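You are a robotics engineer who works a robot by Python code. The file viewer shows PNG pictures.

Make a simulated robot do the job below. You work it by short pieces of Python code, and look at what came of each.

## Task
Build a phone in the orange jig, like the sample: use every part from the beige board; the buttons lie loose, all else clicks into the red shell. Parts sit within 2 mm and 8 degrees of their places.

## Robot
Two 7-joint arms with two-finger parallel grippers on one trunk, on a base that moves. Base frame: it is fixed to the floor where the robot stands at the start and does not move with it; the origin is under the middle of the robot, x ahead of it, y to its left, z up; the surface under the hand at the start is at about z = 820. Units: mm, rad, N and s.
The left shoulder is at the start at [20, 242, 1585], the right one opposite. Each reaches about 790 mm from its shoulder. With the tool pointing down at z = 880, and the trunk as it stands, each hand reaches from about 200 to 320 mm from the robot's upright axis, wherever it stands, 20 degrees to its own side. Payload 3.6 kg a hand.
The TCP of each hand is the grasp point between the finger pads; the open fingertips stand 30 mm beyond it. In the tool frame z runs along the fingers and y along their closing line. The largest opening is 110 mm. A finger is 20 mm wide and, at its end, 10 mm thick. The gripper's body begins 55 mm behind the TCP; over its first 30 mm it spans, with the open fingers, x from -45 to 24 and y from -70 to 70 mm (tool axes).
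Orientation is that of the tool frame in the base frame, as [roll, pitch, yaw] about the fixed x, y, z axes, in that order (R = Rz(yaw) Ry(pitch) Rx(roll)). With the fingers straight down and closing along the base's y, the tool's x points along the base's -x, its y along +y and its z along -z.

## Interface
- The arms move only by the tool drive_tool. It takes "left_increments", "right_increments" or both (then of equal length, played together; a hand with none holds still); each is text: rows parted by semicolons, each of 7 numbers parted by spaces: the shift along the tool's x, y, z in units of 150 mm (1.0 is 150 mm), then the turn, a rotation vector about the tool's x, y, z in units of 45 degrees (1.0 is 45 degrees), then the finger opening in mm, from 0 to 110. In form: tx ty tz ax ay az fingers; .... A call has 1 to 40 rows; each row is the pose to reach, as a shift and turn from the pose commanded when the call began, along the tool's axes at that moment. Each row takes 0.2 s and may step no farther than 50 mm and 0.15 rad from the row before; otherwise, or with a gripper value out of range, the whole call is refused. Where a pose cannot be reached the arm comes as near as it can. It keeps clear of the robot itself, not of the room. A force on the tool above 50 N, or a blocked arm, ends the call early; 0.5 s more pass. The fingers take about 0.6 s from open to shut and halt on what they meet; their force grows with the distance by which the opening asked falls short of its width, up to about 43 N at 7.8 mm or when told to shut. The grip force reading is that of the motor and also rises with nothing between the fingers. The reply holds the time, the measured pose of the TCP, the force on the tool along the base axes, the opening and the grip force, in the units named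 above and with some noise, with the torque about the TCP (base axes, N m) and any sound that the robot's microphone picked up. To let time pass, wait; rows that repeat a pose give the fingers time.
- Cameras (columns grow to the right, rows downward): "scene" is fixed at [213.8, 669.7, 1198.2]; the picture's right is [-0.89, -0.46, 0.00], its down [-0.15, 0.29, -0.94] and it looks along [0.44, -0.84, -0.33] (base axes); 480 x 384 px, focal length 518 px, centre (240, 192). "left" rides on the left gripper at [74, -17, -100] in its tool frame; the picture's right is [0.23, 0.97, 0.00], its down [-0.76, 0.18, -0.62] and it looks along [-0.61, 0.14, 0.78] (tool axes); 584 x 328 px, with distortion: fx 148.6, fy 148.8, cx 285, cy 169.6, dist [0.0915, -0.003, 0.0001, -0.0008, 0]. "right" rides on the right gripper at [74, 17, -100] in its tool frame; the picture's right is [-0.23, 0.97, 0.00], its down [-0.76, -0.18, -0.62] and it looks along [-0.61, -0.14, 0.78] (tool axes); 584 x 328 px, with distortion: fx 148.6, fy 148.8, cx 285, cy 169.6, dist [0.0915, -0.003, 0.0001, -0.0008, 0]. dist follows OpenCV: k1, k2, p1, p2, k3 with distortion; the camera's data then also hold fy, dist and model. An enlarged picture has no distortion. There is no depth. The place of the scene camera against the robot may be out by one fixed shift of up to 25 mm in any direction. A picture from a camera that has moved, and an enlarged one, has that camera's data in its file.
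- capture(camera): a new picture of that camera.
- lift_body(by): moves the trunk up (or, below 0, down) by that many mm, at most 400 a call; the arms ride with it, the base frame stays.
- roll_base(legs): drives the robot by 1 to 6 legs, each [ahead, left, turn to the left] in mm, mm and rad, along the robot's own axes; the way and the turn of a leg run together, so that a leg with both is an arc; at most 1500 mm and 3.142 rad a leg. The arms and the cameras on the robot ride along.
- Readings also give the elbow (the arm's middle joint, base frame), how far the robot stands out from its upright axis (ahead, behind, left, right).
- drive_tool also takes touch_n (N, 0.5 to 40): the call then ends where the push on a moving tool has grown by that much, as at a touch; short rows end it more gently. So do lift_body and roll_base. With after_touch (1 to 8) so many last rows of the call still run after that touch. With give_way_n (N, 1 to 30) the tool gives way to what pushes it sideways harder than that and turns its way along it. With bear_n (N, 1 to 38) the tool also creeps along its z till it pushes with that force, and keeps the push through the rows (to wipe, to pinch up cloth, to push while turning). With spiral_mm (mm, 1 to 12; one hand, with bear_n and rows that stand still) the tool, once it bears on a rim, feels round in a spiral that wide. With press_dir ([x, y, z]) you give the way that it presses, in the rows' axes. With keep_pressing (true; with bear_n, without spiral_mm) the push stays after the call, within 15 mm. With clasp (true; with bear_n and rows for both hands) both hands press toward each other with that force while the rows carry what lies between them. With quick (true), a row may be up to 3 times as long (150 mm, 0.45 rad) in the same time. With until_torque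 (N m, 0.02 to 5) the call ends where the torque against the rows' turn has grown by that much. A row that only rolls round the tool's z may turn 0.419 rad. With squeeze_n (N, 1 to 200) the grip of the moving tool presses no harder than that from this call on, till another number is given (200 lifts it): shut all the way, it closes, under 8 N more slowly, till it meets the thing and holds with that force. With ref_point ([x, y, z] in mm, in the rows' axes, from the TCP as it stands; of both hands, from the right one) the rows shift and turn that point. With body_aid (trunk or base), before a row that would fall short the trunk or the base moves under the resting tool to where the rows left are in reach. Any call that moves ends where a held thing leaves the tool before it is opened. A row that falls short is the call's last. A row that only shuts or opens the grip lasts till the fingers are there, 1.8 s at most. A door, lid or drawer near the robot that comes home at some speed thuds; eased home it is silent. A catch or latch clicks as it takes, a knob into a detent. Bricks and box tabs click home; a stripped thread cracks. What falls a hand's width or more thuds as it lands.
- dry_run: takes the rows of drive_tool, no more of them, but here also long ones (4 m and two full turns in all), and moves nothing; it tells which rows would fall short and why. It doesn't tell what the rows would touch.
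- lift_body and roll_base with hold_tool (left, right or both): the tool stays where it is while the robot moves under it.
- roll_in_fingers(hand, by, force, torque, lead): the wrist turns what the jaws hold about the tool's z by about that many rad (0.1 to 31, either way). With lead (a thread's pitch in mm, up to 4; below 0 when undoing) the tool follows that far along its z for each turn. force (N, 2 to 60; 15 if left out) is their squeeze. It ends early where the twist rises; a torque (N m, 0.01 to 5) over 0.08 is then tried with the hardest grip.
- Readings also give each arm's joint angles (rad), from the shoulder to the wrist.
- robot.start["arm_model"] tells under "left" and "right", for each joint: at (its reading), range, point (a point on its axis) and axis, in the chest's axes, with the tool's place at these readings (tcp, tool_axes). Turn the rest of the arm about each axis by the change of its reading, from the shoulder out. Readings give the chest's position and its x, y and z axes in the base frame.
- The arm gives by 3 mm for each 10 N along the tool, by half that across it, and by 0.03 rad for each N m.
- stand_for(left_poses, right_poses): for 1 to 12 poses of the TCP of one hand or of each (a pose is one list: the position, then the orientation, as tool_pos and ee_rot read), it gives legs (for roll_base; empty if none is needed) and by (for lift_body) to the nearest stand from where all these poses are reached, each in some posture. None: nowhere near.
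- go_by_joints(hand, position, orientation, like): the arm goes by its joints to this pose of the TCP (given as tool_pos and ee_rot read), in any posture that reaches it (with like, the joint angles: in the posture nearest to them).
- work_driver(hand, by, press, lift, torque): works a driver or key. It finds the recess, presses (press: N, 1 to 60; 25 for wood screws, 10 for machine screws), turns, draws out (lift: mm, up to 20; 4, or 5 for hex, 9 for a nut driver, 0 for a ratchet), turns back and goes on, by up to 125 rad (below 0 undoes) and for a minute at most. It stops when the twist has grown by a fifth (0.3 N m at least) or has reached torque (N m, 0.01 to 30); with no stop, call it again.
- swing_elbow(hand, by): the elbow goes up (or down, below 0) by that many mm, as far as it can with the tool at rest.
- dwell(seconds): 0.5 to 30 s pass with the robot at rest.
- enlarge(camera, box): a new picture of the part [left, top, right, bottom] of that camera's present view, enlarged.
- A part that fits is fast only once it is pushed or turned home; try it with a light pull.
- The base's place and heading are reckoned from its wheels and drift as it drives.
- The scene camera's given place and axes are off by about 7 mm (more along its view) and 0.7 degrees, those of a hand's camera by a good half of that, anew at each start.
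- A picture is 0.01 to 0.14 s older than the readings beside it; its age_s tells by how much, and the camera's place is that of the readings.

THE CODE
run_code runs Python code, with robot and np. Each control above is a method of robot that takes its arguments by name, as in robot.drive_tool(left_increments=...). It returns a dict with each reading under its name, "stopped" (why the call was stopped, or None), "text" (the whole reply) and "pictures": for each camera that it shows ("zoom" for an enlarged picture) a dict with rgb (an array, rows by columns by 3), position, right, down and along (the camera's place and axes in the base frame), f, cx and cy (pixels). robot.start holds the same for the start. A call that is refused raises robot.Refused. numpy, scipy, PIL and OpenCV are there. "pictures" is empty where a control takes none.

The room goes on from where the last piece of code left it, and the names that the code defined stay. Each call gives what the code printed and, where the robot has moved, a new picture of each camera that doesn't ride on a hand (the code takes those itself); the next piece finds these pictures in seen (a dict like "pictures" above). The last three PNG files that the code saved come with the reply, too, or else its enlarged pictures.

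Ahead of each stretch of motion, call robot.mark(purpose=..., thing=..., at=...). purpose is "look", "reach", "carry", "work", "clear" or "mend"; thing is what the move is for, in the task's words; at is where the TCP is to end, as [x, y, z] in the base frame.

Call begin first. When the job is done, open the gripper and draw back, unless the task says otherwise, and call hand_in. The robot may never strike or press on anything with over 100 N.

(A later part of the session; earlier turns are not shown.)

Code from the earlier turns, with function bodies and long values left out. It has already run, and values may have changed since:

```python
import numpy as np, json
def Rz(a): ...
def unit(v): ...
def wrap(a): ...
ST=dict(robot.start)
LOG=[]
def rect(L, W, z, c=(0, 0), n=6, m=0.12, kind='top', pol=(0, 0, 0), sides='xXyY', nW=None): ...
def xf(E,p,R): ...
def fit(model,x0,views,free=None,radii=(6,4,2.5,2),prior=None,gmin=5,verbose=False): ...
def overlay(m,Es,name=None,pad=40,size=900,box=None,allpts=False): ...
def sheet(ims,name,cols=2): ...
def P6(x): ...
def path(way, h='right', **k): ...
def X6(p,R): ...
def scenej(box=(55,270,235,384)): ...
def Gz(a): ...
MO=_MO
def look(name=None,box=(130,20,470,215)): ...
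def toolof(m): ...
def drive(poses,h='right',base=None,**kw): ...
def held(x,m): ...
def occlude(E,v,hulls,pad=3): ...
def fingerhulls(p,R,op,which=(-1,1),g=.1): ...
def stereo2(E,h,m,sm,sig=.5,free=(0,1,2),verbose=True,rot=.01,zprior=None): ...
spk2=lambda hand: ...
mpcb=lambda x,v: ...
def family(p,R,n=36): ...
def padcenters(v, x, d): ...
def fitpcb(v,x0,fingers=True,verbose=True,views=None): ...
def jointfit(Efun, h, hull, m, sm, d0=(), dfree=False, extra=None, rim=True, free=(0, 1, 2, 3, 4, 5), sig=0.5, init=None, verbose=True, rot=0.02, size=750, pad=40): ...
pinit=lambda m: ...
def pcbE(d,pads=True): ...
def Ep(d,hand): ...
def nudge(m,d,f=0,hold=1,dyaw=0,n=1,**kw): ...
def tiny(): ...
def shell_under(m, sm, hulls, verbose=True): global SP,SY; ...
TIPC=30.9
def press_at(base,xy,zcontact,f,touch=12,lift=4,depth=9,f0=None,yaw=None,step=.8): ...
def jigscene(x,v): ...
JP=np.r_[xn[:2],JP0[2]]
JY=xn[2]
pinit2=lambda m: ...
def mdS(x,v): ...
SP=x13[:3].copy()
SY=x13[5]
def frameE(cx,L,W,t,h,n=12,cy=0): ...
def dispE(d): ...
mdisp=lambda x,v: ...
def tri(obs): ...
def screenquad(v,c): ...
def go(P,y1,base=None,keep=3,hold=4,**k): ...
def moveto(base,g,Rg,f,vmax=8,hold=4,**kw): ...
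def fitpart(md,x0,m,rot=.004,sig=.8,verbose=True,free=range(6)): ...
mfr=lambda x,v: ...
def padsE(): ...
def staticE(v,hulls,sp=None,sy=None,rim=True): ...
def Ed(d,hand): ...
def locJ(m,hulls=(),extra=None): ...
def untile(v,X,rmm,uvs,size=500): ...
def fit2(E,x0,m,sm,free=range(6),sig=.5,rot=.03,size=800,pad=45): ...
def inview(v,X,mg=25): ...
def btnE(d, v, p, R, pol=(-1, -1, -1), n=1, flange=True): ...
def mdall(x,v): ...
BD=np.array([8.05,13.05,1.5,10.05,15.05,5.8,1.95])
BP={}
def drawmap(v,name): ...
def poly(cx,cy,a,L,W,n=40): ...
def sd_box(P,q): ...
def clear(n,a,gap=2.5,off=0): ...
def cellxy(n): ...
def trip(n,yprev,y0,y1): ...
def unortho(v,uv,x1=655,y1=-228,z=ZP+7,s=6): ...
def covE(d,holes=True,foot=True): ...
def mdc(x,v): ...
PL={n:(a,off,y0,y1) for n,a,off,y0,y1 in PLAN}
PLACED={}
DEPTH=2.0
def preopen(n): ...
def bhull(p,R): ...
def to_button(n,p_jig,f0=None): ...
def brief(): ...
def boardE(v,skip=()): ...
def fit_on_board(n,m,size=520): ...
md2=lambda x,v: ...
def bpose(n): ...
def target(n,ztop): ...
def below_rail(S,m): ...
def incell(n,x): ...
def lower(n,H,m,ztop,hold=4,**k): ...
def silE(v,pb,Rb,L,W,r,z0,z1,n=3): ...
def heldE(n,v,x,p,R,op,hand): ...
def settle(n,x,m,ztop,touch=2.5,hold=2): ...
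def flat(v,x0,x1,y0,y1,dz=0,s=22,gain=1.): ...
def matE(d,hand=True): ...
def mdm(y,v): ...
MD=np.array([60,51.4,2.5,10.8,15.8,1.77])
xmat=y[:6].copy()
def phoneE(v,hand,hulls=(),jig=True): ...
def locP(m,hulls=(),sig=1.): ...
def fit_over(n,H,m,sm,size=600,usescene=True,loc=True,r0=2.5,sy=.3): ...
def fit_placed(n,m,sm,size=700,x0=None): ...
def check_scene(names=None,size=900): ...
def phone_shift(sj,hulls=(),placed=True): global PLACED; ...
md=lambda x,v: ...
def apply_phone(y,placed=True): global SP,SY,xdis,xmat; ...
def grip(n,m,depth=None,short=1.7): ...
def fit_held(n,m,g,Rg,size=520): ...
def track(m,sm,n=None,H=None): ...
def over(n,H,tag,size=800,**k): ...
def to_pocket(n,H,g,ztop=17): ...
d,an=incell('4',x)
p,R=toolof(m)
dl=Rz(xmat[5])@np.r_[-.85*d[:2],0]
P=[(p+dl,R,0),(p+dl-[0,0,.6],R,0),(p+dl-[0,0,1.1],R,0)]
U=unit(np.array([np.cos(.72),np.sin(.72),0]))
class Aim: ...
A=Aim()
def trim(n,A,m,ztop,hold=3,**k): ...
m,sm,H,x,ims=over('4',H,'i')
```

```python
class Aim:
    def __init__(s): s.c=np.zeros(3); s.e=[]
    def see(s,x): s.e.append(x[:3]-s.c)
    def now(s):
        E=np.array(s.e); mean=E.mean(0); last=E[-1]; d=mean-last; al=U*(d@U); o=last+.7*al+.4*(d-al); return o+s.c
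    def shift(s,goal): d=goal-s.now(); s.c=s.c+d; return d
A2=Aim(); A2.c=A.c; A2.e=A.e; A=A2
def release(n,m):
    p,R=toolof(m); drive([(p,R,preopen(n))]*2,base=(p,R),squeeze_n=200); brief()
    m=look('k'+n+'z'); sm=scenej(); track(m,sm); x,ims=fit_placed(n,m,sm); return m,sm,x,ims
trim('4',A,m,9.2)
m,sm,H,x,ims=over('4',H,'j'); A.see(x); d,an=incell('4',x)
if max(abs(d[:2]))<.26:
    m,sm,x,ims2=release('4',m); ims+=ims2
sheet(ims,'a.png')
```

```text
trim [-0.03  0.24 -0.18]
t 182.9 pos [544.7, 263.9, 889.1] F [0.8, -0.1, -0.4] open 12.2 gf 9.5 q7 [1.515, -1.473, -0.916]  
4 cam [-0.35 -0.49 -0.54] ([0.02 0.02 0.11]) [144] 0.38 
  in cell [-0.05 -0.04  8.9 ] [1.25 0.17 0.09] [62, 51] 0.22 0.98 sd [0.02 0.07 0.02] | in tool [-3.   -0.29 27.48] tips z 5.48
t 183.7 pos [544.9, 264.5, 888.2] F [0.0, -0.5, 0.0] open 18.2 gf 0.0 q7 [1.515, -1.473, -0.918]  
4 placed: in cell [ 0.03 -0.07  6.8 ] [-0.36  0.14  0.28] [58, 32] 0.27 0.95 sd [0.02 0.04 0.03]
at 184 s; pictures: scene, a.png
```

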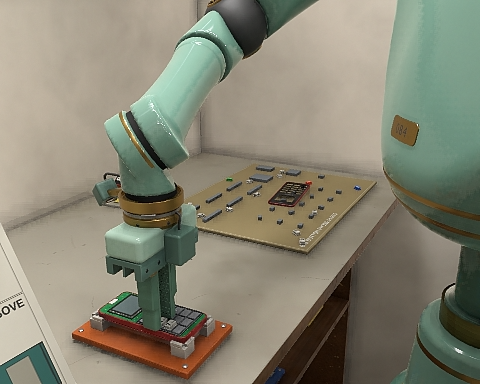

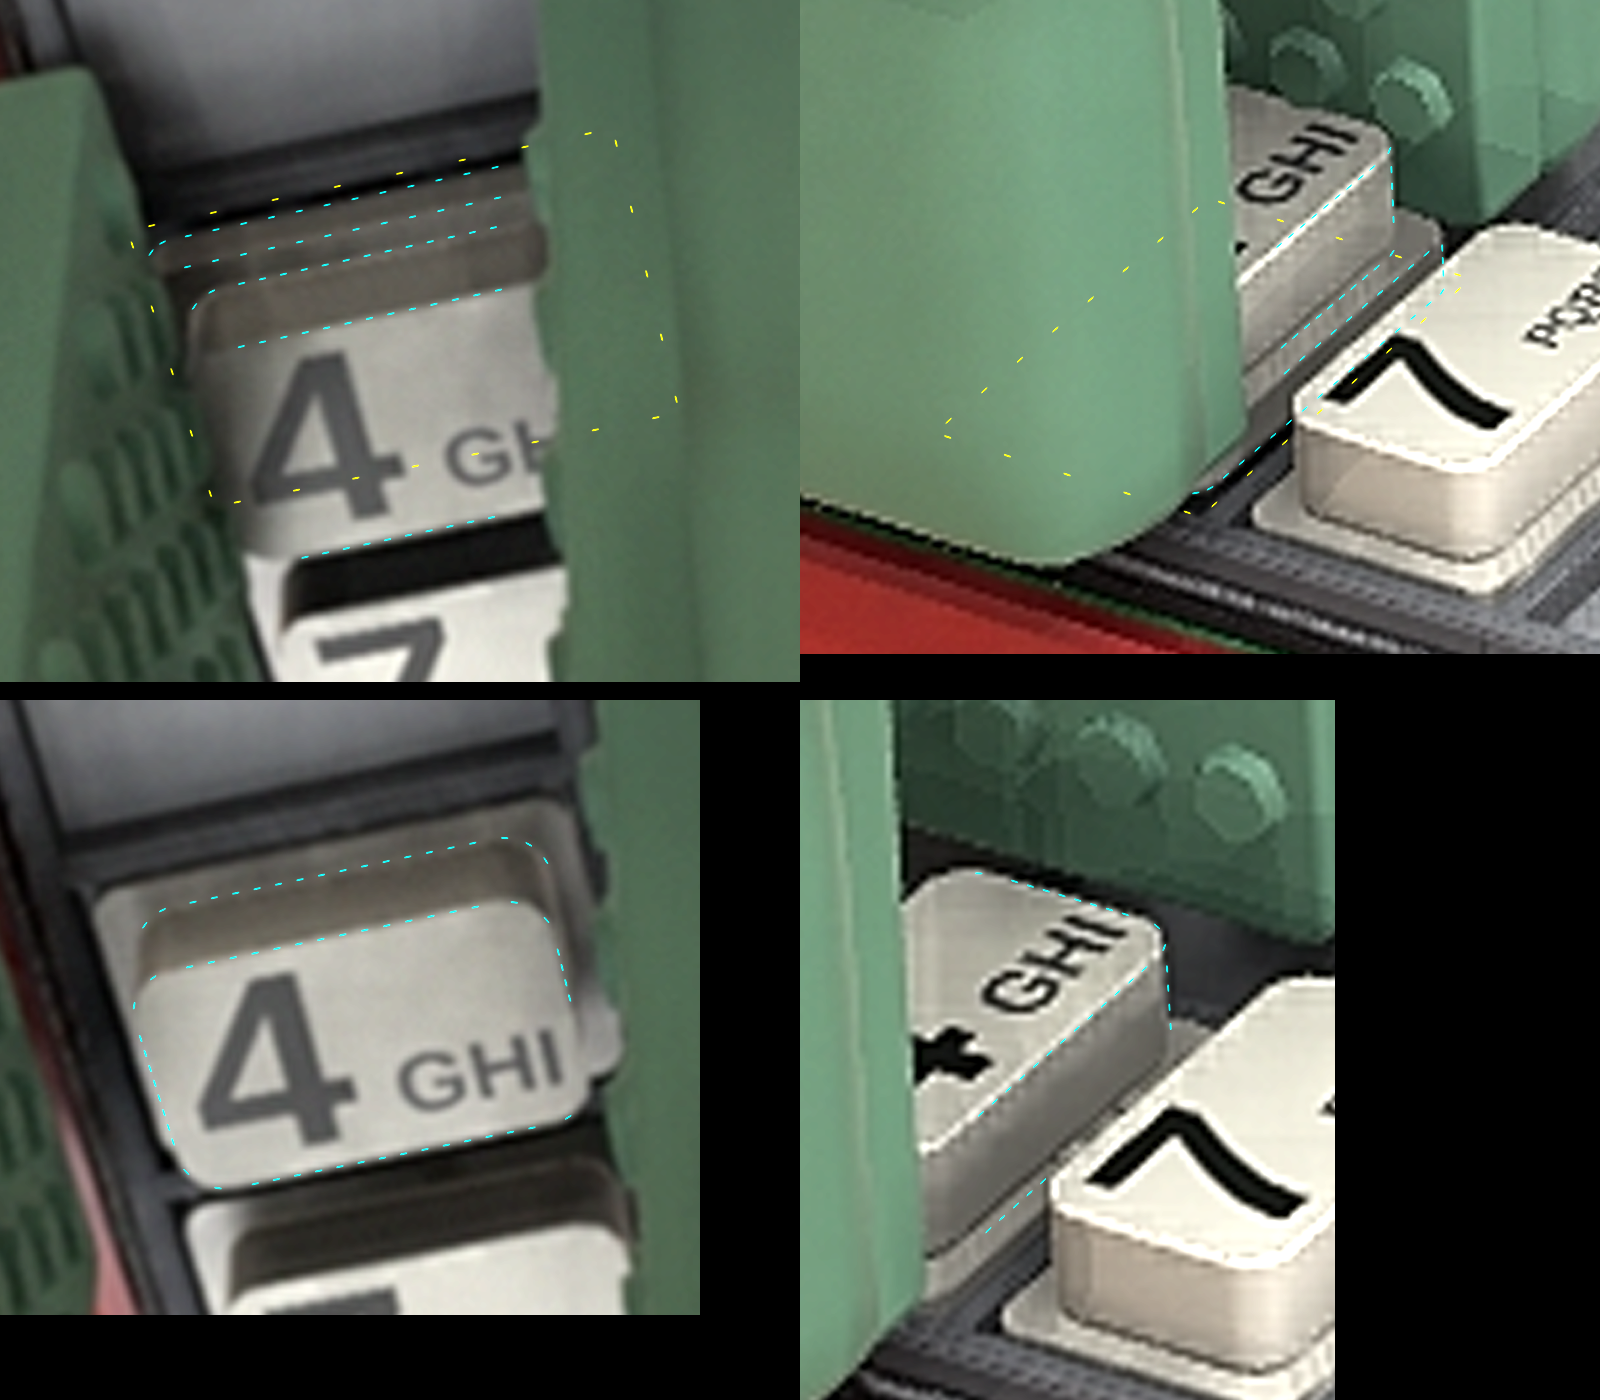

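```python
x[3:5]=0; PLACED['4']=x.copy()
PL['1']=(360,2.7,262,361)
def preopen(n): return 12.5 if PL[n][0]%180 else 17.5
def width(n): return 8 if PL[n][0]%180 else 13
def grip(n,m,depth=None,short=1.9):
    a,off,_,_=PL[n]; pb,Rb=bpose(n); Rg=Rb@Gz(np.radians(a)); g=pb+Rg[:,0]*off+[0,0,TIPC-(DEPTH if depth is None else depth)]
    robot.mark(purpose="reach",thing="button "+n,at=g.round(1).tolist())
    base=toolof(m); f=preopen(n); fc=width(n)-short
    P=path([(g-Rg[:,2]*4,Rg,f),(g,Rg,f)],start=base,vmax=5,wmax=.04,ramp=1.5,round_mm=1); P=P+[P[-1]]*2+[(g,Rg,fc)]*2
    drive(P,base=base,squeeze_n=200); brief(); return g,Rg
def fetch(n,m):
    g=to_button(n,toolof(m)[0])
    m=look('k'+n+'a',box=(60,0,520,215)); b0=BP[n].copy(); im=fit_on_board(n,m,500); ims=[im]
    print('landed',toolof(m)[0]-g)
    assert np.linalg.norm(BP[n][:2]-b0[:2])<2 and abs(BP[n][2]-b0[2])<.06,'button not where expected'
    return m,ims
def take(n,m,ims,depth=None):
    g,Rg=grip(n,m,depth)
    m=look('k'+n+'b',box=(230,90,390,215)); H,im=fit_held(n,m,g,Rg,500); ims.append(im)
    assert ST['right_grasp_force']>4 and abs(ST['right_opening']-width(n)+.7)<.8,'bad grip'
    pt=to_pocket(n,H,g,15.5)
    m,sm,H,x,im=over(n,H,'c',size=500); print('landed',toolof(m)[0]-pt); ims+=im
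    return m,sm,H,x,ims
m,ims=fetch('1',m); ims.append(check_scene(size=500))
m,sm,H,x,ims=take('1',m,ims)
sheet(ims,'a.png',cols=3)
```

```text
t 188.2 pos [686.1, -163.1, 868.4] F [-0.6, 0.2, 0.6] open 18.2 gf 0.1 q7 [1.361, -0.911, 0.031]  
1 cam [-0.25 -0.72 -0.87] [100] 0.30 | button moved [0.01 0.29] -0.1 [58] 0.11 1.00 free z -0.25 | in tool [-2.4  -1.52 35.51]
landed [-1.66  0.64 -2.41]
scene: 7 (-0.11 0.31 -0.2) 0.37; 4 (0.21 -0.05 0.1) 0.26 | display moved [-0.06 -0.01] 0.04
t 190.2 pos [688.0, -163.6, 861.1] F [0.5, -0.8, -1.2] open 12.3 gf 6.3 q7 [1.379, -0.908, 0.009]  
held [-2.52 -0.35 27.91] rose 0.99 [ 0.06  0.07 -1.98] [64] 0.11 0.99
t 194.7 pos [554.6, 262.7, 898.3] F [0.1, -0.4, -0.7] open 12.4 gf 6.3 q7 [1.525, -1.489, -0.927]  
1 cam [ 0.19 -0.51  0.64] ([0.19 0.02 0.29]) [143] 0.36 
  in cell [-0.79 -2.14 18.33] [2.87 0.13 0.61] [61, 51] 0.16 0.97 sd [0.02 0.07 0.02] | in tool [-2.49 -0.19 27.89] tips z 15.32
landed [-0.77 -2.05  2.82]
at 195 s; pictures: scene, a.png
```

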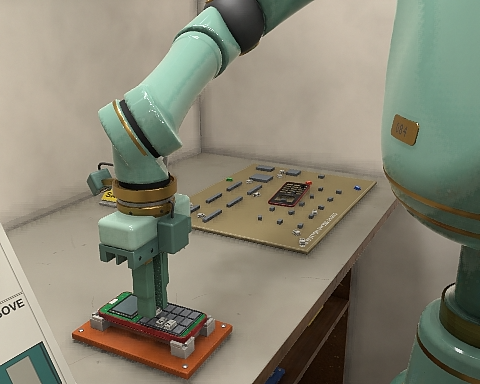

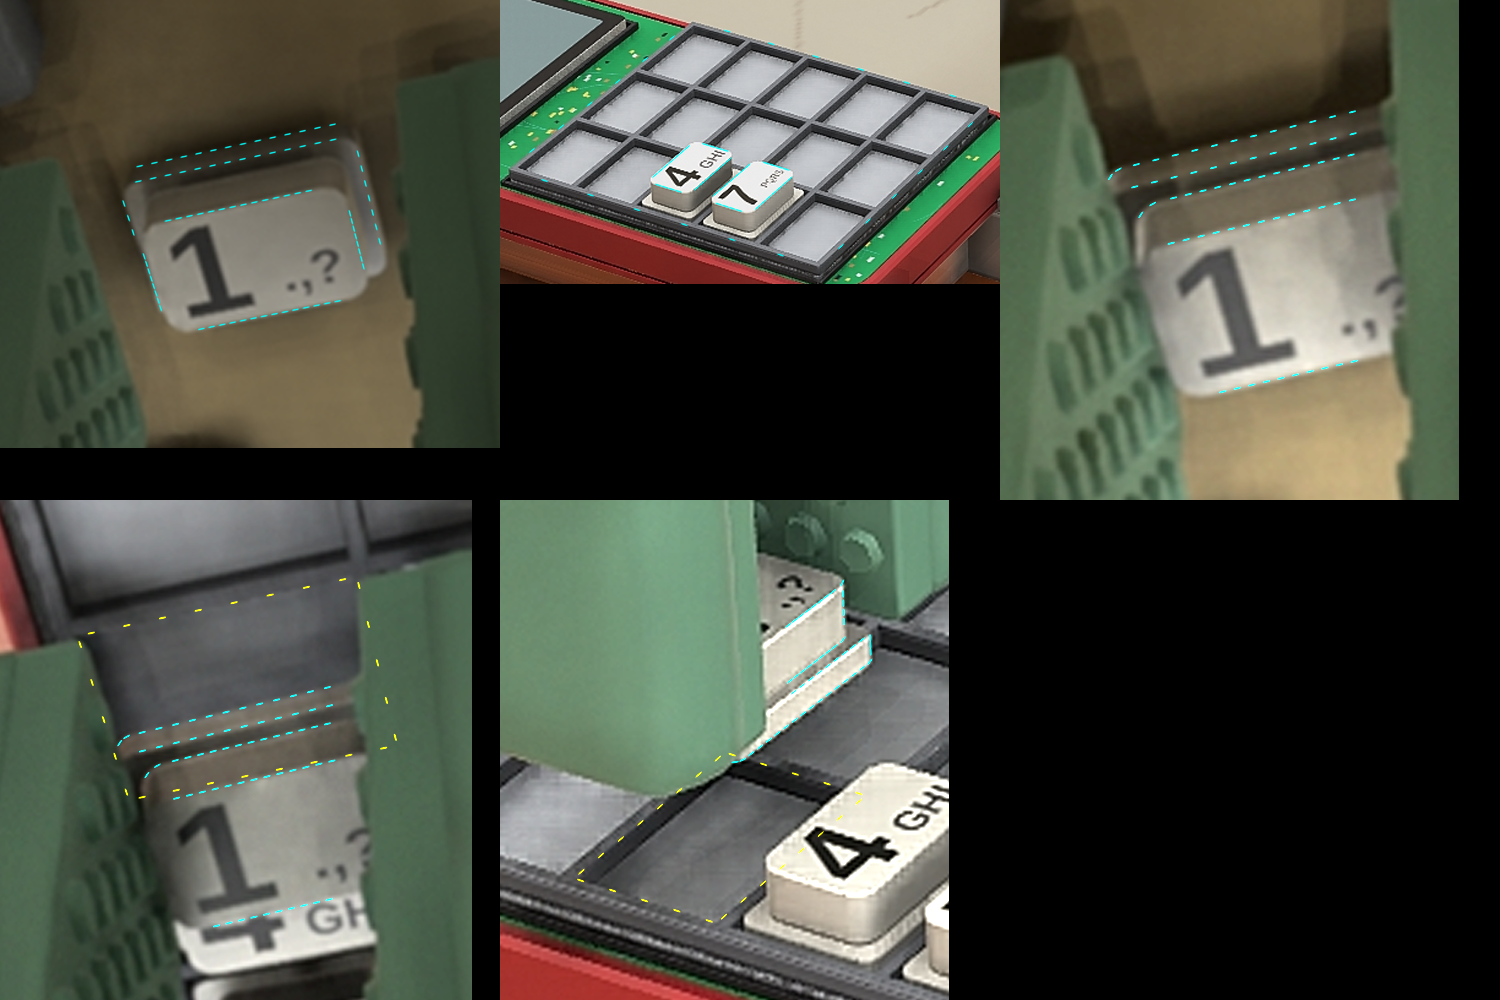

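```python
def fit_over(n,H,m,sm,size=600,usescene=True,loc=True,r0=2.5,sy=.4,tilt=.05):
    p,R=toolof(m)
    if loc: e,i0=locP(m,[bhull(p+R@H[0],R@H[1])])
    p,R=toolof(m); op=m['op']; sm['mask']=None
    xi=X6(p+R@H[0],R@H[1]); x0=X6(p+R@H[0],R@Gz(np.radians(PL[n][0])).T); V=[m,sm] if usescene else [m]
    hs=[bhull(*P6(y)) for k,y in PLACED.items() if np.linalg.norm(y[:2]-sm['position'][:2])<np.linalg.norm(x0[:2]-sm['position'][:2])]
    def md(x,v):
        E=heldE(n,v,x,p,R,op,v is m)
        return E if v is m else occlude(E,v,hs,pad=2)
    x,info=fit(md,xi,V,radii=(r0,2,1.5,1.5),gmin=3,prior=lambda x:np.r_[wrap(x[3:5]-x0[3:5])/tilt,wrap(x[5]-x0[5])/.01,(x[:3]-x0[:3])/1.5,((R.T@(x[:3]-p))[1]+.25)/sy])
    h=held(x,m); d,an=incell(n,x); b=incell(n,foot(x))[0]
    print(n,'cam %s (%s) %s %.2f'%(e[:3],i0['e2'],i0['n'],i0['med']) if loc else '','\n  top',d,'FOOT',b,an,info['n'],'%.2f %.2f'%(info['med'],info['inl']),'sd',info['sd'][:3],np.degrees(info['sd'][3:5]).round(1),'| in tool',h[0],'tips z %.2f'%(p[2]-TIPC-SP[2]))
    cellE=xf(rect(MD[3],MD[4],0,n=5,nW=8,m=.05),cellxy(n),Rz(xmat[5])); QUAL.update(info)
    return h,x,[np.clip(overlay(v,[md(x,v),cellE],size=size,pad=25)*1.5,0,255).astype(np.uint8) for v in(m,sm)]
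QUAL={}
def foot(x): pb,Rb=P6(x); return np.r_[pb-Rb[:,2]*BD[5],x[3:6]]
H,x,ims=fit_over('1',H,m,sm,900,loc=False)
sheet(ims,'a.png')
```

```text
1  
  top [-0.79 -2.12 18.33] FOOT [-0.83 -1.83 12.54] [2.9  0.35 0.61] [62, 51] 0.16 0.97 sd [0.02 0.07 0.02] [0.4 0.4] | in tool [-2.5  -0.21 27.89] tips z 15.32
at 195 s; pictures: a.png
```

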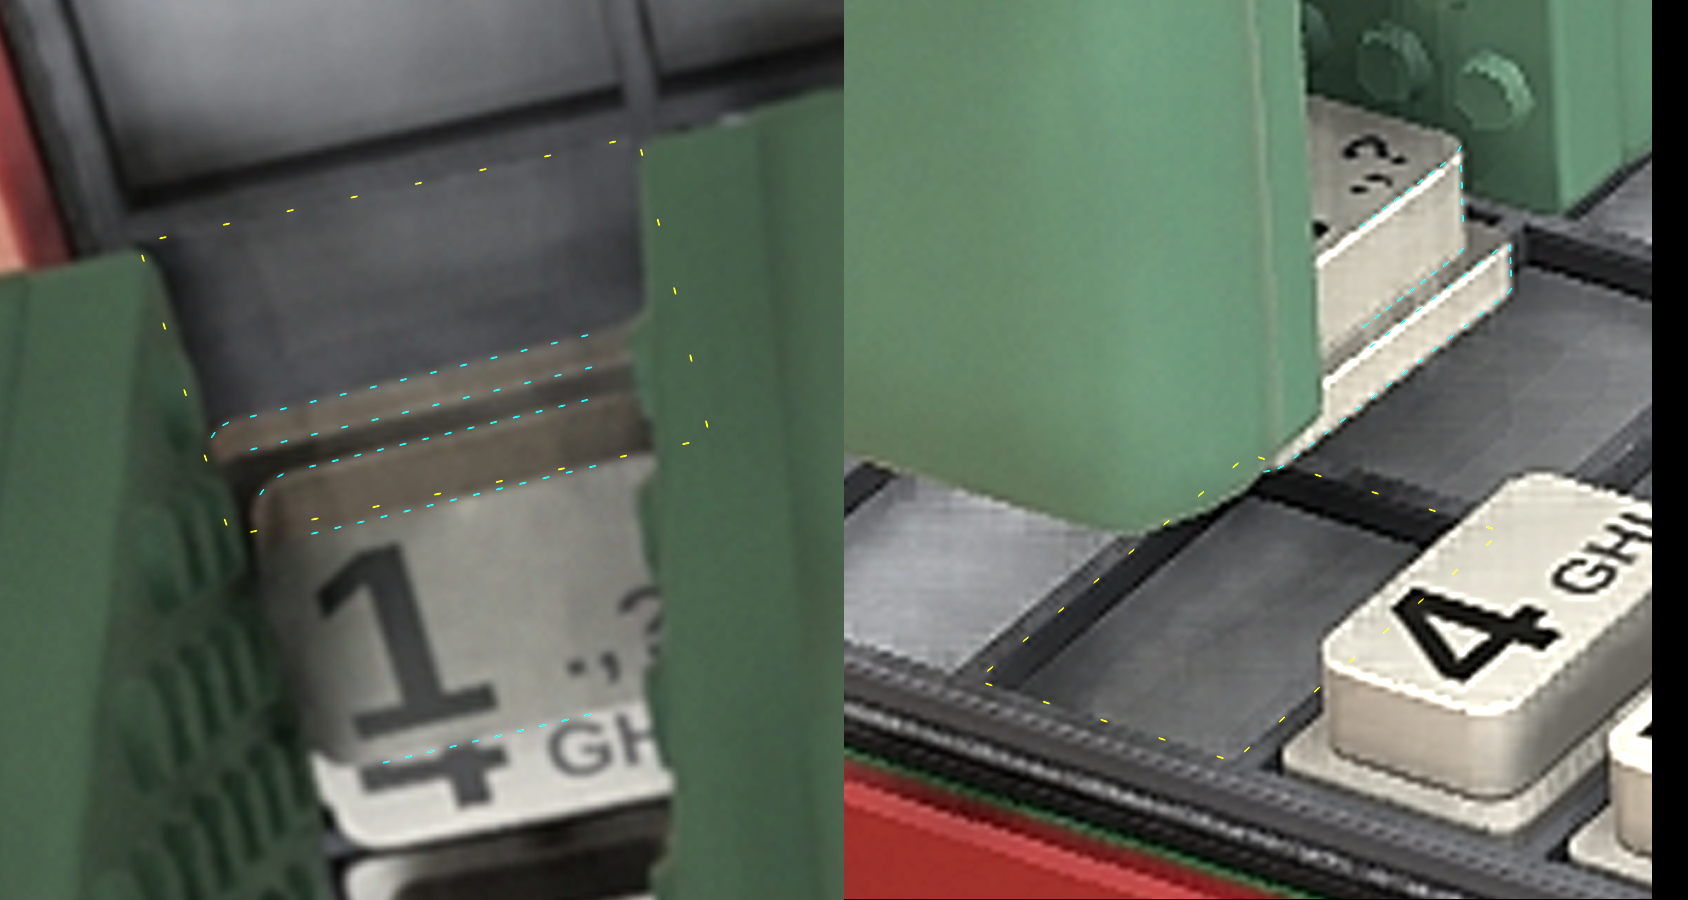

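```python
def tiltof(n,H): return np.degrees(np.arccos(np.clip(-H[1][2,2],-1,1)))
def put(n,m,H,x,ztop=9.35,tol=.26,tries=4,size=500,tips=None):
    base=toolof(m); pb,Rb=target(n,ztop); Rt=Rb@H[1].T if tiltof(n,H)>1.3 else Rb@Gz(np.radians(PL[n][0]))
    fl=H[0]-H[1][:,2]*BD[5]; goal=lambda: target(n,ztop-BD[5])[0]; pt=goal()-Rt@fl; f=ST['right_cmd_open']
    A=Aim(); A.see(foot(x)); A.c=goal()-foot(x)[:3]
    P=path([(pt+[0,0,2.5],Rt,f),(pt,Rt,f)],start=base,vmax=5,wmax=.04,ramp=1.5,round_mm=1); drive(P+[P[-1]]*4,base=base); brief()
    for i in range(tries+1):
        m,sm,H,x,ims=over(n,H,'d%d'%i,size=size); A.see(foot(x)); d,an=incell(n,foot(x))
        if QUAL['inl']<.88 or QUAL['n'][0]<20: print('POOR FIT'); return False,m,sm,H,x,ims,A
        if max(abs(d[0])+.1*abs(an[2])*.6,abs(d[1])+.08*abs(an[2])*.6)<tol+.03 and d[2]<ztop-BD[5]+.8 and (tips is None or toolof(m)[0][2]-TIPC-SP[2]>tips): break
        if i==tries: print('NOT CENTRED'); return False,m,sm,H,x,ims,A
        p,R=toolof(m); dd=A.shift(goal()); drive([(p+dd,R,f)]*4,base=(p,R)); print('trim',dd); brief()
    robot.mark(purpose="clear",thing="button "+n,at=toolof(m)[0].round(1).tolist())
    m,sm,x,im=release(n,m); ims+=im; d,an=incell(n,x); ok=abs(d[2]-6.9)<.4 and max(abs(d[:2]))<.6
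    if ok: x[3:5]=0; x[2]=SP[2]+6.88; PLACED[n]=x.copy()
    else: print('NOT SEATED')
    return ok,m,sm,H,x,ims,A
ok,m,sm,H,x,ims,A=put('1',m,H,x)
sheet(ims,'a.png')
```

```text
t 196.4 pos [555.0, 266.0, 889.2] F [-0.4, 0.1, 0.6] open 12.4 gf 6.0 q7 [1.55, -1.515, -0.946]  
PHONE MOVED [-0.26  0.49] -0.14
1 cam [ 0.48 -0.55 -0.64] ([0.07 0.01 0.14]) [134] 0.29 
  top [-0.3   0.51  8.38] FOOT [-0.38  0.55  2.58] [ 0.45  0.78 -0.07] [58, 24] 0.13 0.99 sd [0.02 0.08 0.04] [0.7 0.4] | in tool [-2.49 -0.19 27.85] tips z 5.32
trim [ 0.29 -0.31  0.77]
t 197.3 pos [554.6, 266.4, 890.3] F [-0.6, 0.1, 0.4] open 12.4 gf 6.3 q7 [1.552, -1.517, -0.944]  
1 cam [ 0.69 -0.48 -0.25] ([ 0.86  0.   -0.21]) [130] 0.27 
  top [ 0.42 -0.01  9.45] FOOT [0.37 0.16 3.65] [ 1.72  0.51 -0.39] [63, 36] 0.21 0.98 sd [0.02 0.07 0.03] [0.5 0.4] | in tool [-2.49 -0.2  27.86] tips z 6.39
trim [-0.26  0.01 -0.15]
t 198.2 pos [554.0, 267.0, 889.9] F [-0.3, 0.0, 0.2] open 12.4 gf 6.4 q7 [1.55, -1.517, -0.942]  
1 cam [ 1.42 -1.08 -0.35] ([ 0.85 -0.   -0.17]) [134] 0.28 
  top [-0.38 -0.2   9.08] FOOT [-0.45 -0.09  3.29] [ 1.04  0.68 -0.18] [60, 30] 0.19 0.98 sd [0.02 0.08 0.04] [0.7 0.4] | in tool [-2.49 -0.2  27.87] tips z 6.04
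trim [0.26 0.06 0.16]
t 199.1 pos [554.1, 267.0, 889.9] F [0.9, 0.1, -0.2] open 12.4 gf 6.4 q7 [1.55, -1.517, -0.942]  
1 cam [ 1.45 -1.1  -0.36] ([ 0.89  0.   -0.19]) [133] 0.30 
  top [-0.31 -0.26  9.08] FOOT [-0.37 -0.13  3.28] [ 1.26  0.58 -0.23] [61, 31] 0.19 0.99 sd [0.02 0.08 0.04] [0.7 0.4] | in tool [-2.49 -0.15 27.88] tips z 6.04
trim [0.12 0.04 0.13]
t 200.0 pos [554.0, 267.0, 889.9] F [-0.5, 0.6, -0.2] open 12.4 gf 6.6 q7 [1.55, -1.517, -0.942]  
1 cam [ 1.45 -1.06 -0.33] ([ 0.85  0.   -0.16]) [133] 0.29 
  top [-0.33 -0.24  9.09] FOOT [-0.38 -0.12  3.3 ] [ 1.28  0.55 -0.26] [60, 31] 0.21 0.99 sd [0.02 0.08 0.03] [0.6 0.4] | in tool [-2.49 -0.15 27.87] tips z 6.05
NOT CENTRED
at 200 s; pictures: scene, a.png
```

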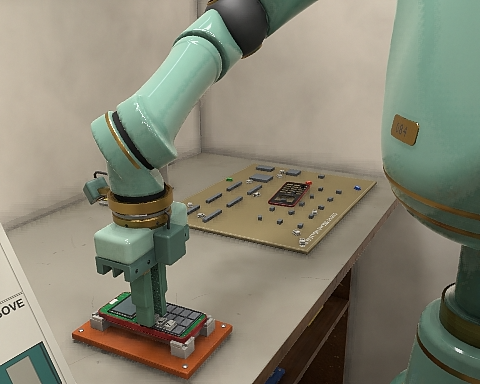

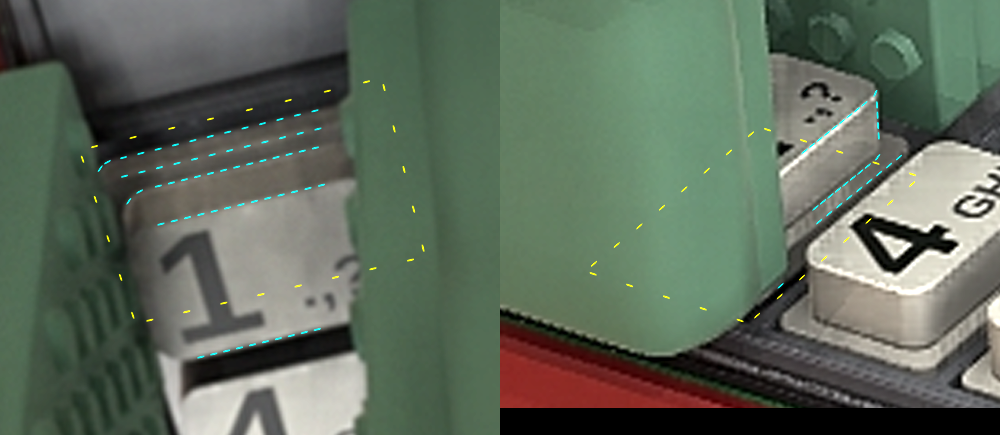

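```python
p,R=toolof(m); print(phone_shift(sm,fingerhulls(p,R,m['op'],g=-1.)+[np.array([[a,b,c] for a in(-14,14) for b in(-20,20) for c in(-60,15)])@R.T+p]))
S=below_rail(phoneE(m,True,[bhull(*P6(x))]+fingerhulls(p,R,m['op'],g=-.6)),m)
overlay(m,S,'a.png',size=1500,pad=10)
sheet([flat(m,-8,32,-12,28,s=22,gain=1.7),flat(sm,-32,8,-28,12,s=22,gain=1.2)],'b.png')
for l in LOG[-6:]: print(l['time_s'],l['right_joint angles'],l['right_ee_rot'],l['right_elbow'])
print(SP-JP,np.degrees(SY-JY))
```

```text
(array([-0.01,  0.02, -0.  ]), array([-0.01,  0.01,  0.  ]), 0.14548823050051393)
194.7 [1.061, 0.157, -1.655, 1.237, 1.525, -1.489, -0.927] [3.141, 0.0, 0.019] [591.1, -7.6, 1192.3]
196.4 [1.052, 0.094, -1.662, 1.129, 1.55, -1.515, -0.946] [3.092, -0.008, 0.011] [579.0, 6.9, 1186.7]
197.3 [1.054, 0.098, -1.66, 1.134, 1.552, -1.517, -0.944] [3.092, -0.008, 0.011] [579.4, 10.3, 1187.3]
198.2 [1.052, 0.098, -1.662, 1.138, 1.55, -1.517, -0.942] [3.092, -0.008, 0.011] [578.9, 8.5, 1189.4]
199.1 [1.052, 0.098, -1.662, 1.138, 1.55, -1.517, -0.942] [3.092, -0.008, 0.011] [578.9, 8.5, 1189.4]
200.0 [1.052, 0.098, -1.662, 1.138, 1.55, -1.517, -0.942] [3.092, -0.008, 0.011] [578.9, 8.5, 1189.4]
[-0.73 -0.03  8.22] -0.1428122721765106
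at 200 s; pictures: a.png, b.png
```

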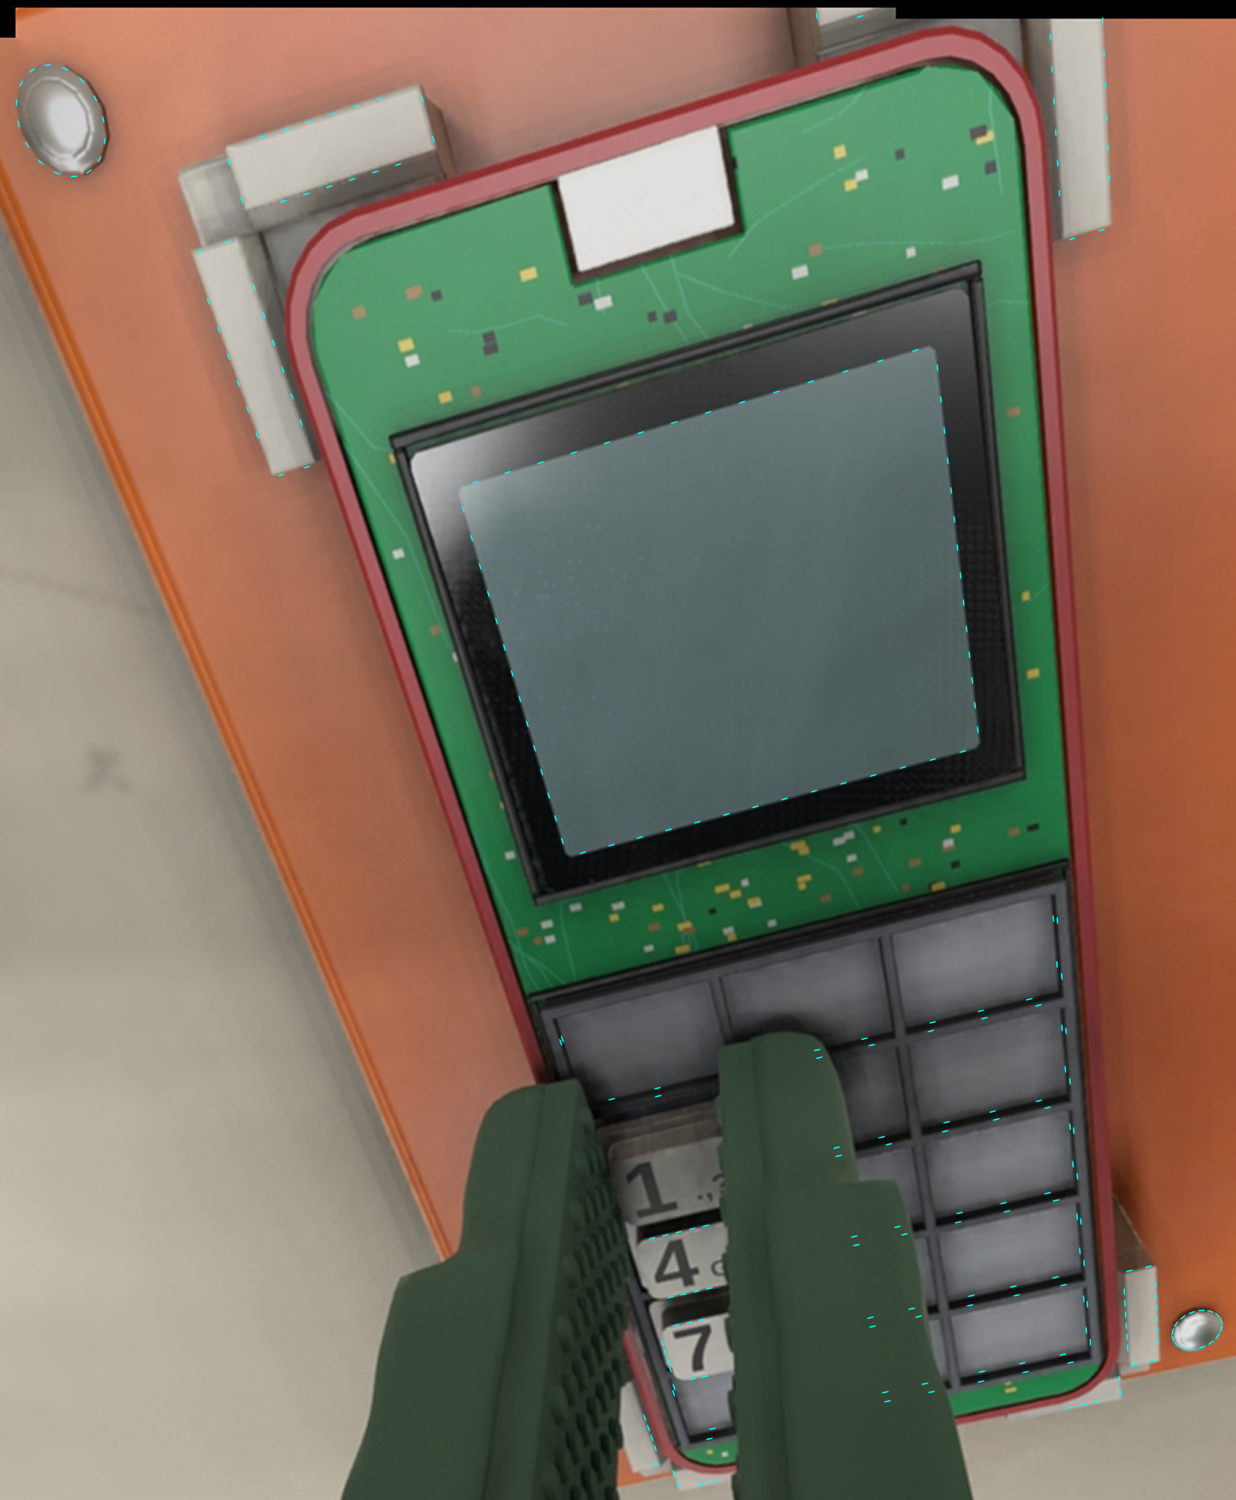

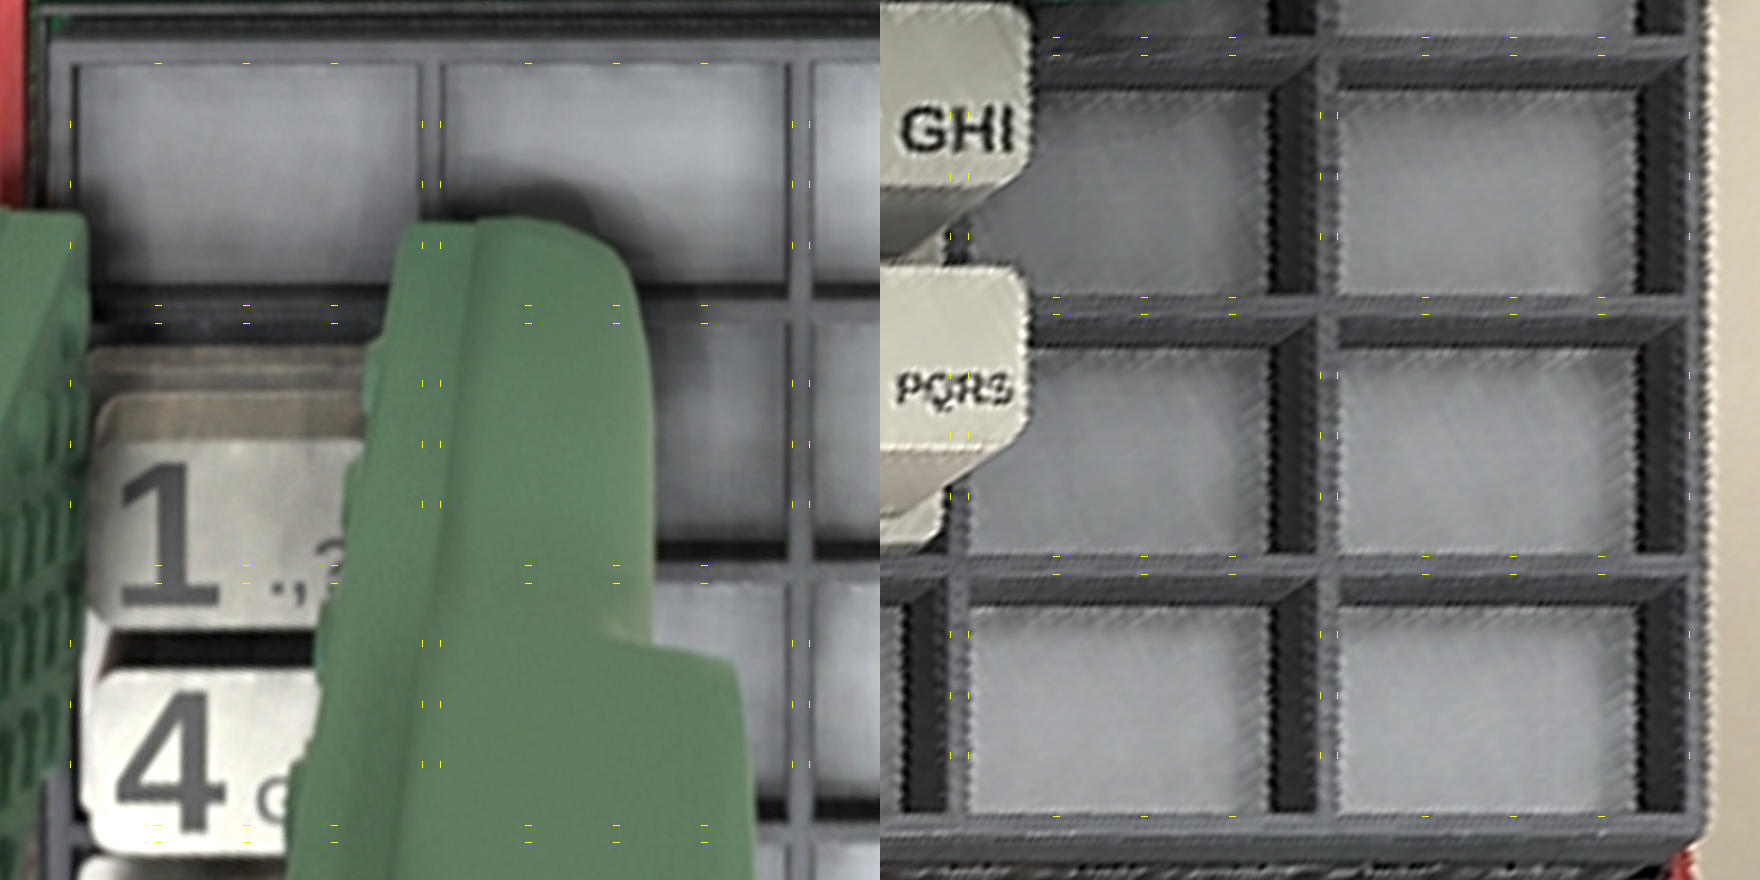

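```python
print(np.array(A.e)+A.c-target('1',9.35-5.8)[0])
def fingerhulls(p,R,op,which=(-1,1),g=.1):
    H=[]
    for sg in which:
        a=op/2+g
        H.append(np.array([(x,sg*y,z) for x in(-10,10) for y,z in((a,30),(a+6,30),(a+10,26),(a+14,8),(a+14,-30),(a,-30))])@R.T+p)
    return H
def centre(n,m,sm,H,x,A,ztop=9.8,tol=.31,tries=4,size=500,tips=None,ims=[]):
    f=ST['right_cmd_open']; goal=lambda z: target(n,z-BD[5])[0]
    for i in range(tries+1):
        d,an=incell(n,foot(x))
        if QUAL['inl']<.88 or QUAL['n'][0]<20: print('POOR FIT'); return False,m,sm,H,x,ims,A
        if max(abs(d[0])+.06*abs(an[2]),abs(d[1])+.05*abs(an[2]))<tol and d[2]<ztop-BD[5]+1.0 and (tips is None or toolof(m)[0][2]-TIPC-SP[2]>tips): break
        if i==tries: print('NOT CENTRED'); return False,m,sm,H,x,ims,A
        p,R=toolof(m); dd=goal(ztop)-A.now(); k=np.linalg.norm(dd[:2])
        if np.linalg.norm(dd)<.6: dd[2]=np.sqrt(.36-k*k)*(1 if dd[2]>0 else -1)
        A.c=A.c+dd; drive([(p+dd,R,f)]*4,base=(p,R)); print('trim',dd); brief(); x1=x
        m,sm,H,x,ims=over(n,H,'e%d'%i,size=size)
        if np.linalg.norm(x[:3]-x1[:3])>.12: A.see(foot(x))
    robot.mark(purpose="clear",thing="button "+n,at=toolof(m)[0].round(1).tolist())
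    m,sm,x,im=release(n,m); ims=ims+im; d,an=incell(n,x); ok=abs(d[2]-6.9)<.4 and max(abs(d[:2]))<.6
    if ok: x[3:5]=0; x[2]=SP[2]+6.88; PLACED[n]=x.copy()
    else: print('NOT SEATED')
    return ok,m,sm,H,x,ims,A
def put(n,m,H,x,ztop=9.9,size=500,**k):
    base=toolof(m); pb,Rb=target(n,ztop); Rt=Rb@H[1].T if tiltof(n,H)>2 else Rb@Gz(np.radians(PL[n][0]))
    fl=H[0]-H[1][:,2]*BD[5]; goal=target(n,ztop-BD[5])[0]; pt=goal-Rt@fl; f=ST['right_cmd_open']
    A=Aim(); A.see(foot(x)); A.c=goal-foot(x)[:3]
    P=path([(pt+[0,0,2.5],Rt,f),(pt,Rt,f)],start=base,vmax=5,wmax=.04,ramp=1.5,round_mm=1); drive(P+[P[-1]]*4,base=base); brief()
    m,sm,H,x,ims=over(n,H,'d',size=size); A.see(foot(x))
    return centre(n,m,sm,H,x,A,ztop-.2,size=size,ims=ims,**k)
A.e=A.e[:4]
ok,m,sm,H,x,ims,A=centre('1',m,sm,H,x,A,ztop=9.7,tries=3)
sheet(ims,'a.png')
```

```text
[[ 0.64 -0.72  0.92]
 [ 0.02  0.36 -0.05]
 [ 0.49  0.28  0.25]
 [-0.07  0.01  0.03]
 [-0.24 -0.09 -0.14]
 [-0.38 -0.12 -0.25]]
trim [-0.12 -0.04  0.59]
t 200.9 pos [555.1, 265.6, 890.7] F [0.2, -0.4, -1.1] open 12.4 gf 6.2 q7 [1.552, -1.518, -0.941]  
1 cam [ 0.65 -0.45 -0.15] ([ 0.88 -0.   -0.18]) [129] 0.28 
  top [-0.19  0.01  9.72] FOOT [-0.23  0.15  3.92] [ 1.46  0.45 -0.27] [63, 36] 0.22 0.99 sd [0.02 0.08 0.03] [0.5 0.4] | in tool [-2.49 -0.16 27.89] tips z 6.69
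t 201.7 pos [553.8, 265.4, 891.6] F [0.0, 0.0, -0.8] open 17.5 gf 0.1 q7 [1.552, -1.52, -0.937]  
1 placed: in cell [0.16 0.22 6.72] [-0.08  0.94 -0.64] [60, 24] 0.29 0.99 sd [0.04 0.03 0.06]
at 202 s; pictures: scene, a.png
```

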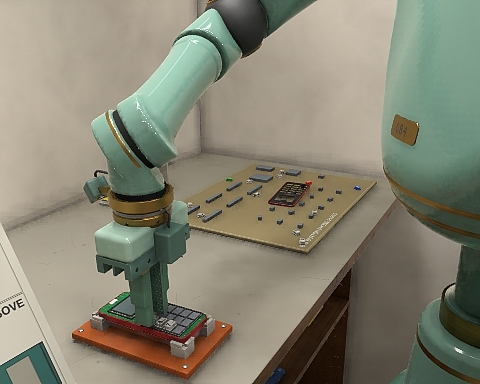

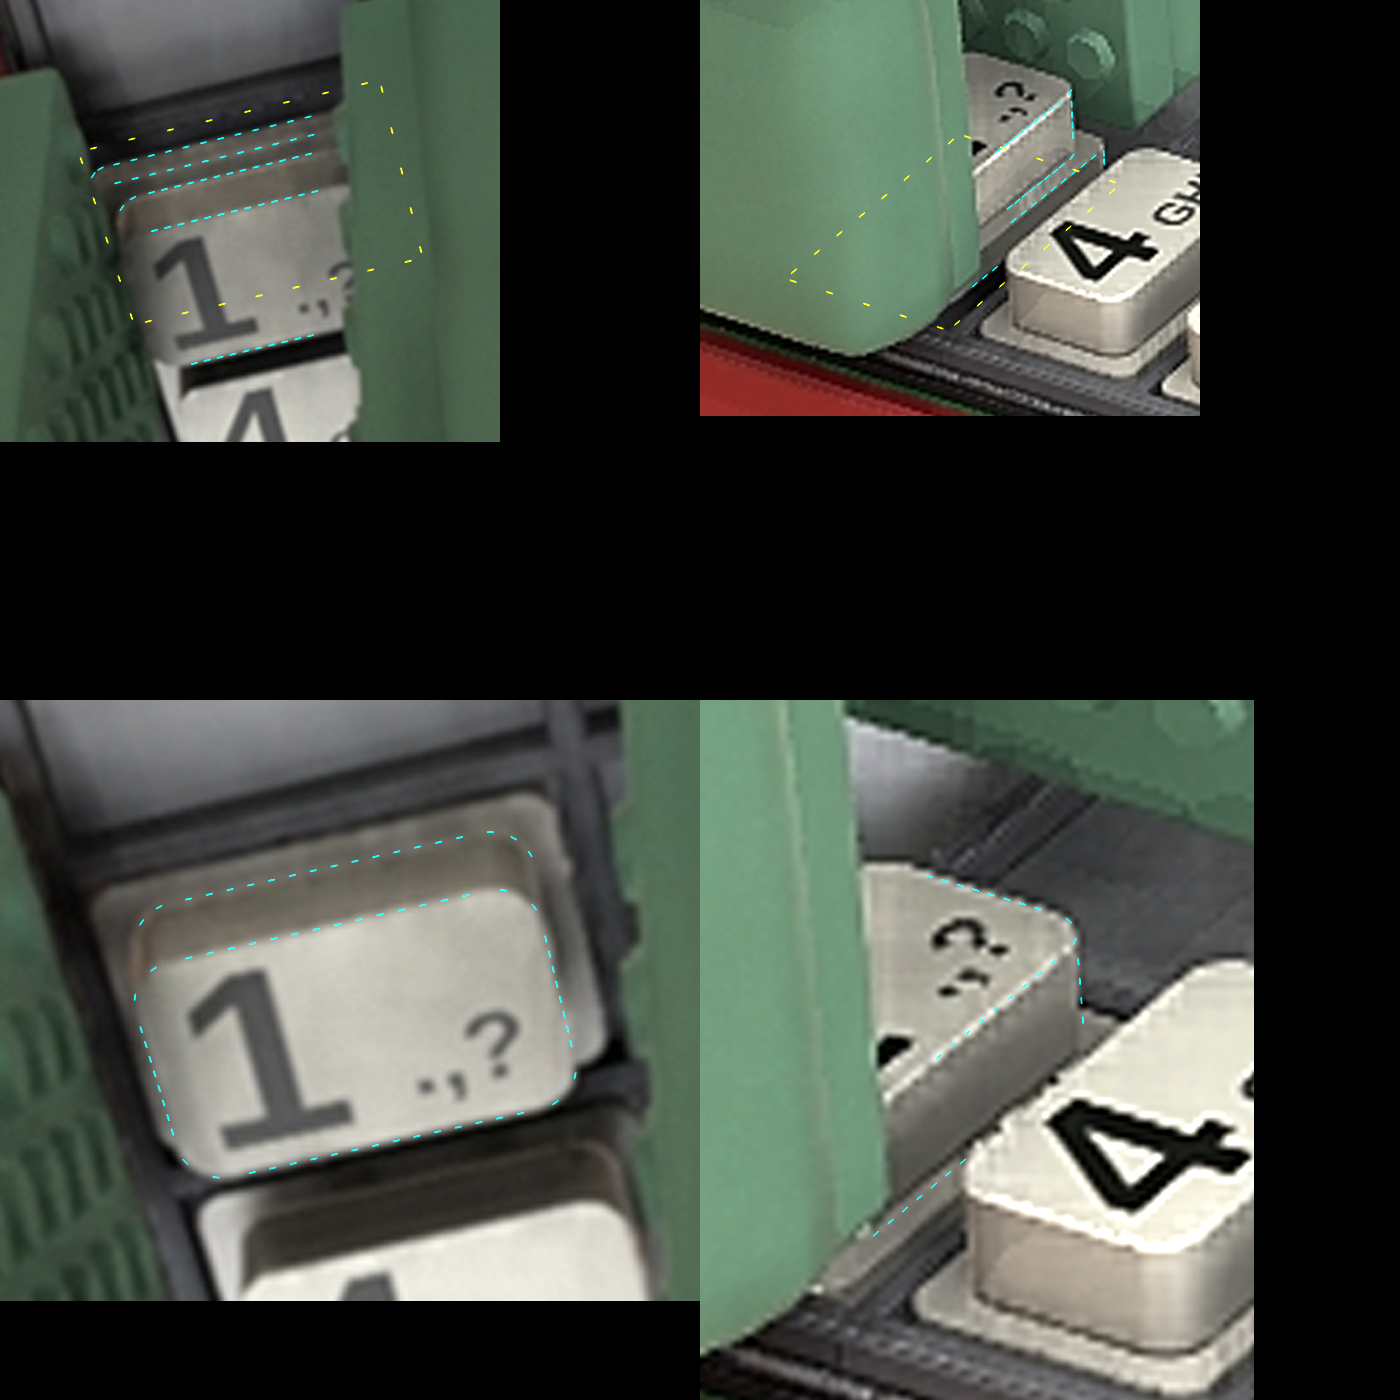

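```python
for a,b in(('k4j','k4z'),('k1e0','k1z')):
    (p,R),(q,S_)=toolof(MO[a]),toolof(MO[b]); print('tool moved during release',(q+S_[:,2]*30)-(p+R[:,2]*30))
m,ims=fetch('CALL',m); ims.append(check_scene(size=500))
m,sm,H,x,ims=take('CALL',m,ims)
sheet(ims,'a.png',cols=3)
```

```text
tool moved during release [ 0.07  0.23 -0.38]
tool moved during release [-0.2  -1.05  0.59]
t 206.4 pos [785.6, -331.8, 869.1] F [0.2, -0.6, -0.2] open 17.5 gf 0.1 q7 [2.138, -0.819, -1.417]  
CALL cam [ 0.4  -0.21  1.28] [239] 0.26 | button moved [0.58 0.31] 0.2 [48] 0.06 1.00 free z -0.39 | in tool [ 4.07  1.29 37.57]
landed [ 1.61  1.65 -0.33]
scene: 7 (-0.15 0.36 -0.3) 0.39; 4 (0.11 0.00 -0.6) 0.35; 1 (0.14 0.41 -0.8) 0.30 | display moved [-0.11  0.01] 0.03
t 208.5 pos [785.8, -334.3, 860.1] F [-0.6, 1.0, 0.3] open 12.3 gf 8.7 q7 [2.159, -0.805, -1.447]  
held [ 3.76 -0.23 28.48] rose 0.42 [-0.05 -1.21  0.37] [68] 0.16 0.96
t 213.2 pos [566.9, 266.1, 895.1] F [0.5, -1.1, 0.0] open 12.4 gf 8.8 q7 [1.518, -1.484, 2.157]  
CALL cam [-0.67 -0.87 -0.47] ([-0.02 -0.    0.07]) [172] 0.15 
  top [-1.07  0.07 14.87] FOOT [-1.13  0.06  9.07] [-0.11  0.58 -0.37] [73, 62] 0.18 0.99 sd [0.05 0.07 0.07] [0.6 0.4] | in tool [ 4.3  -0.3  27.45] tips z 11.44
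landed [-0.63  0.16 -1.65]
at 213 s; pictures: scene, a.png
```

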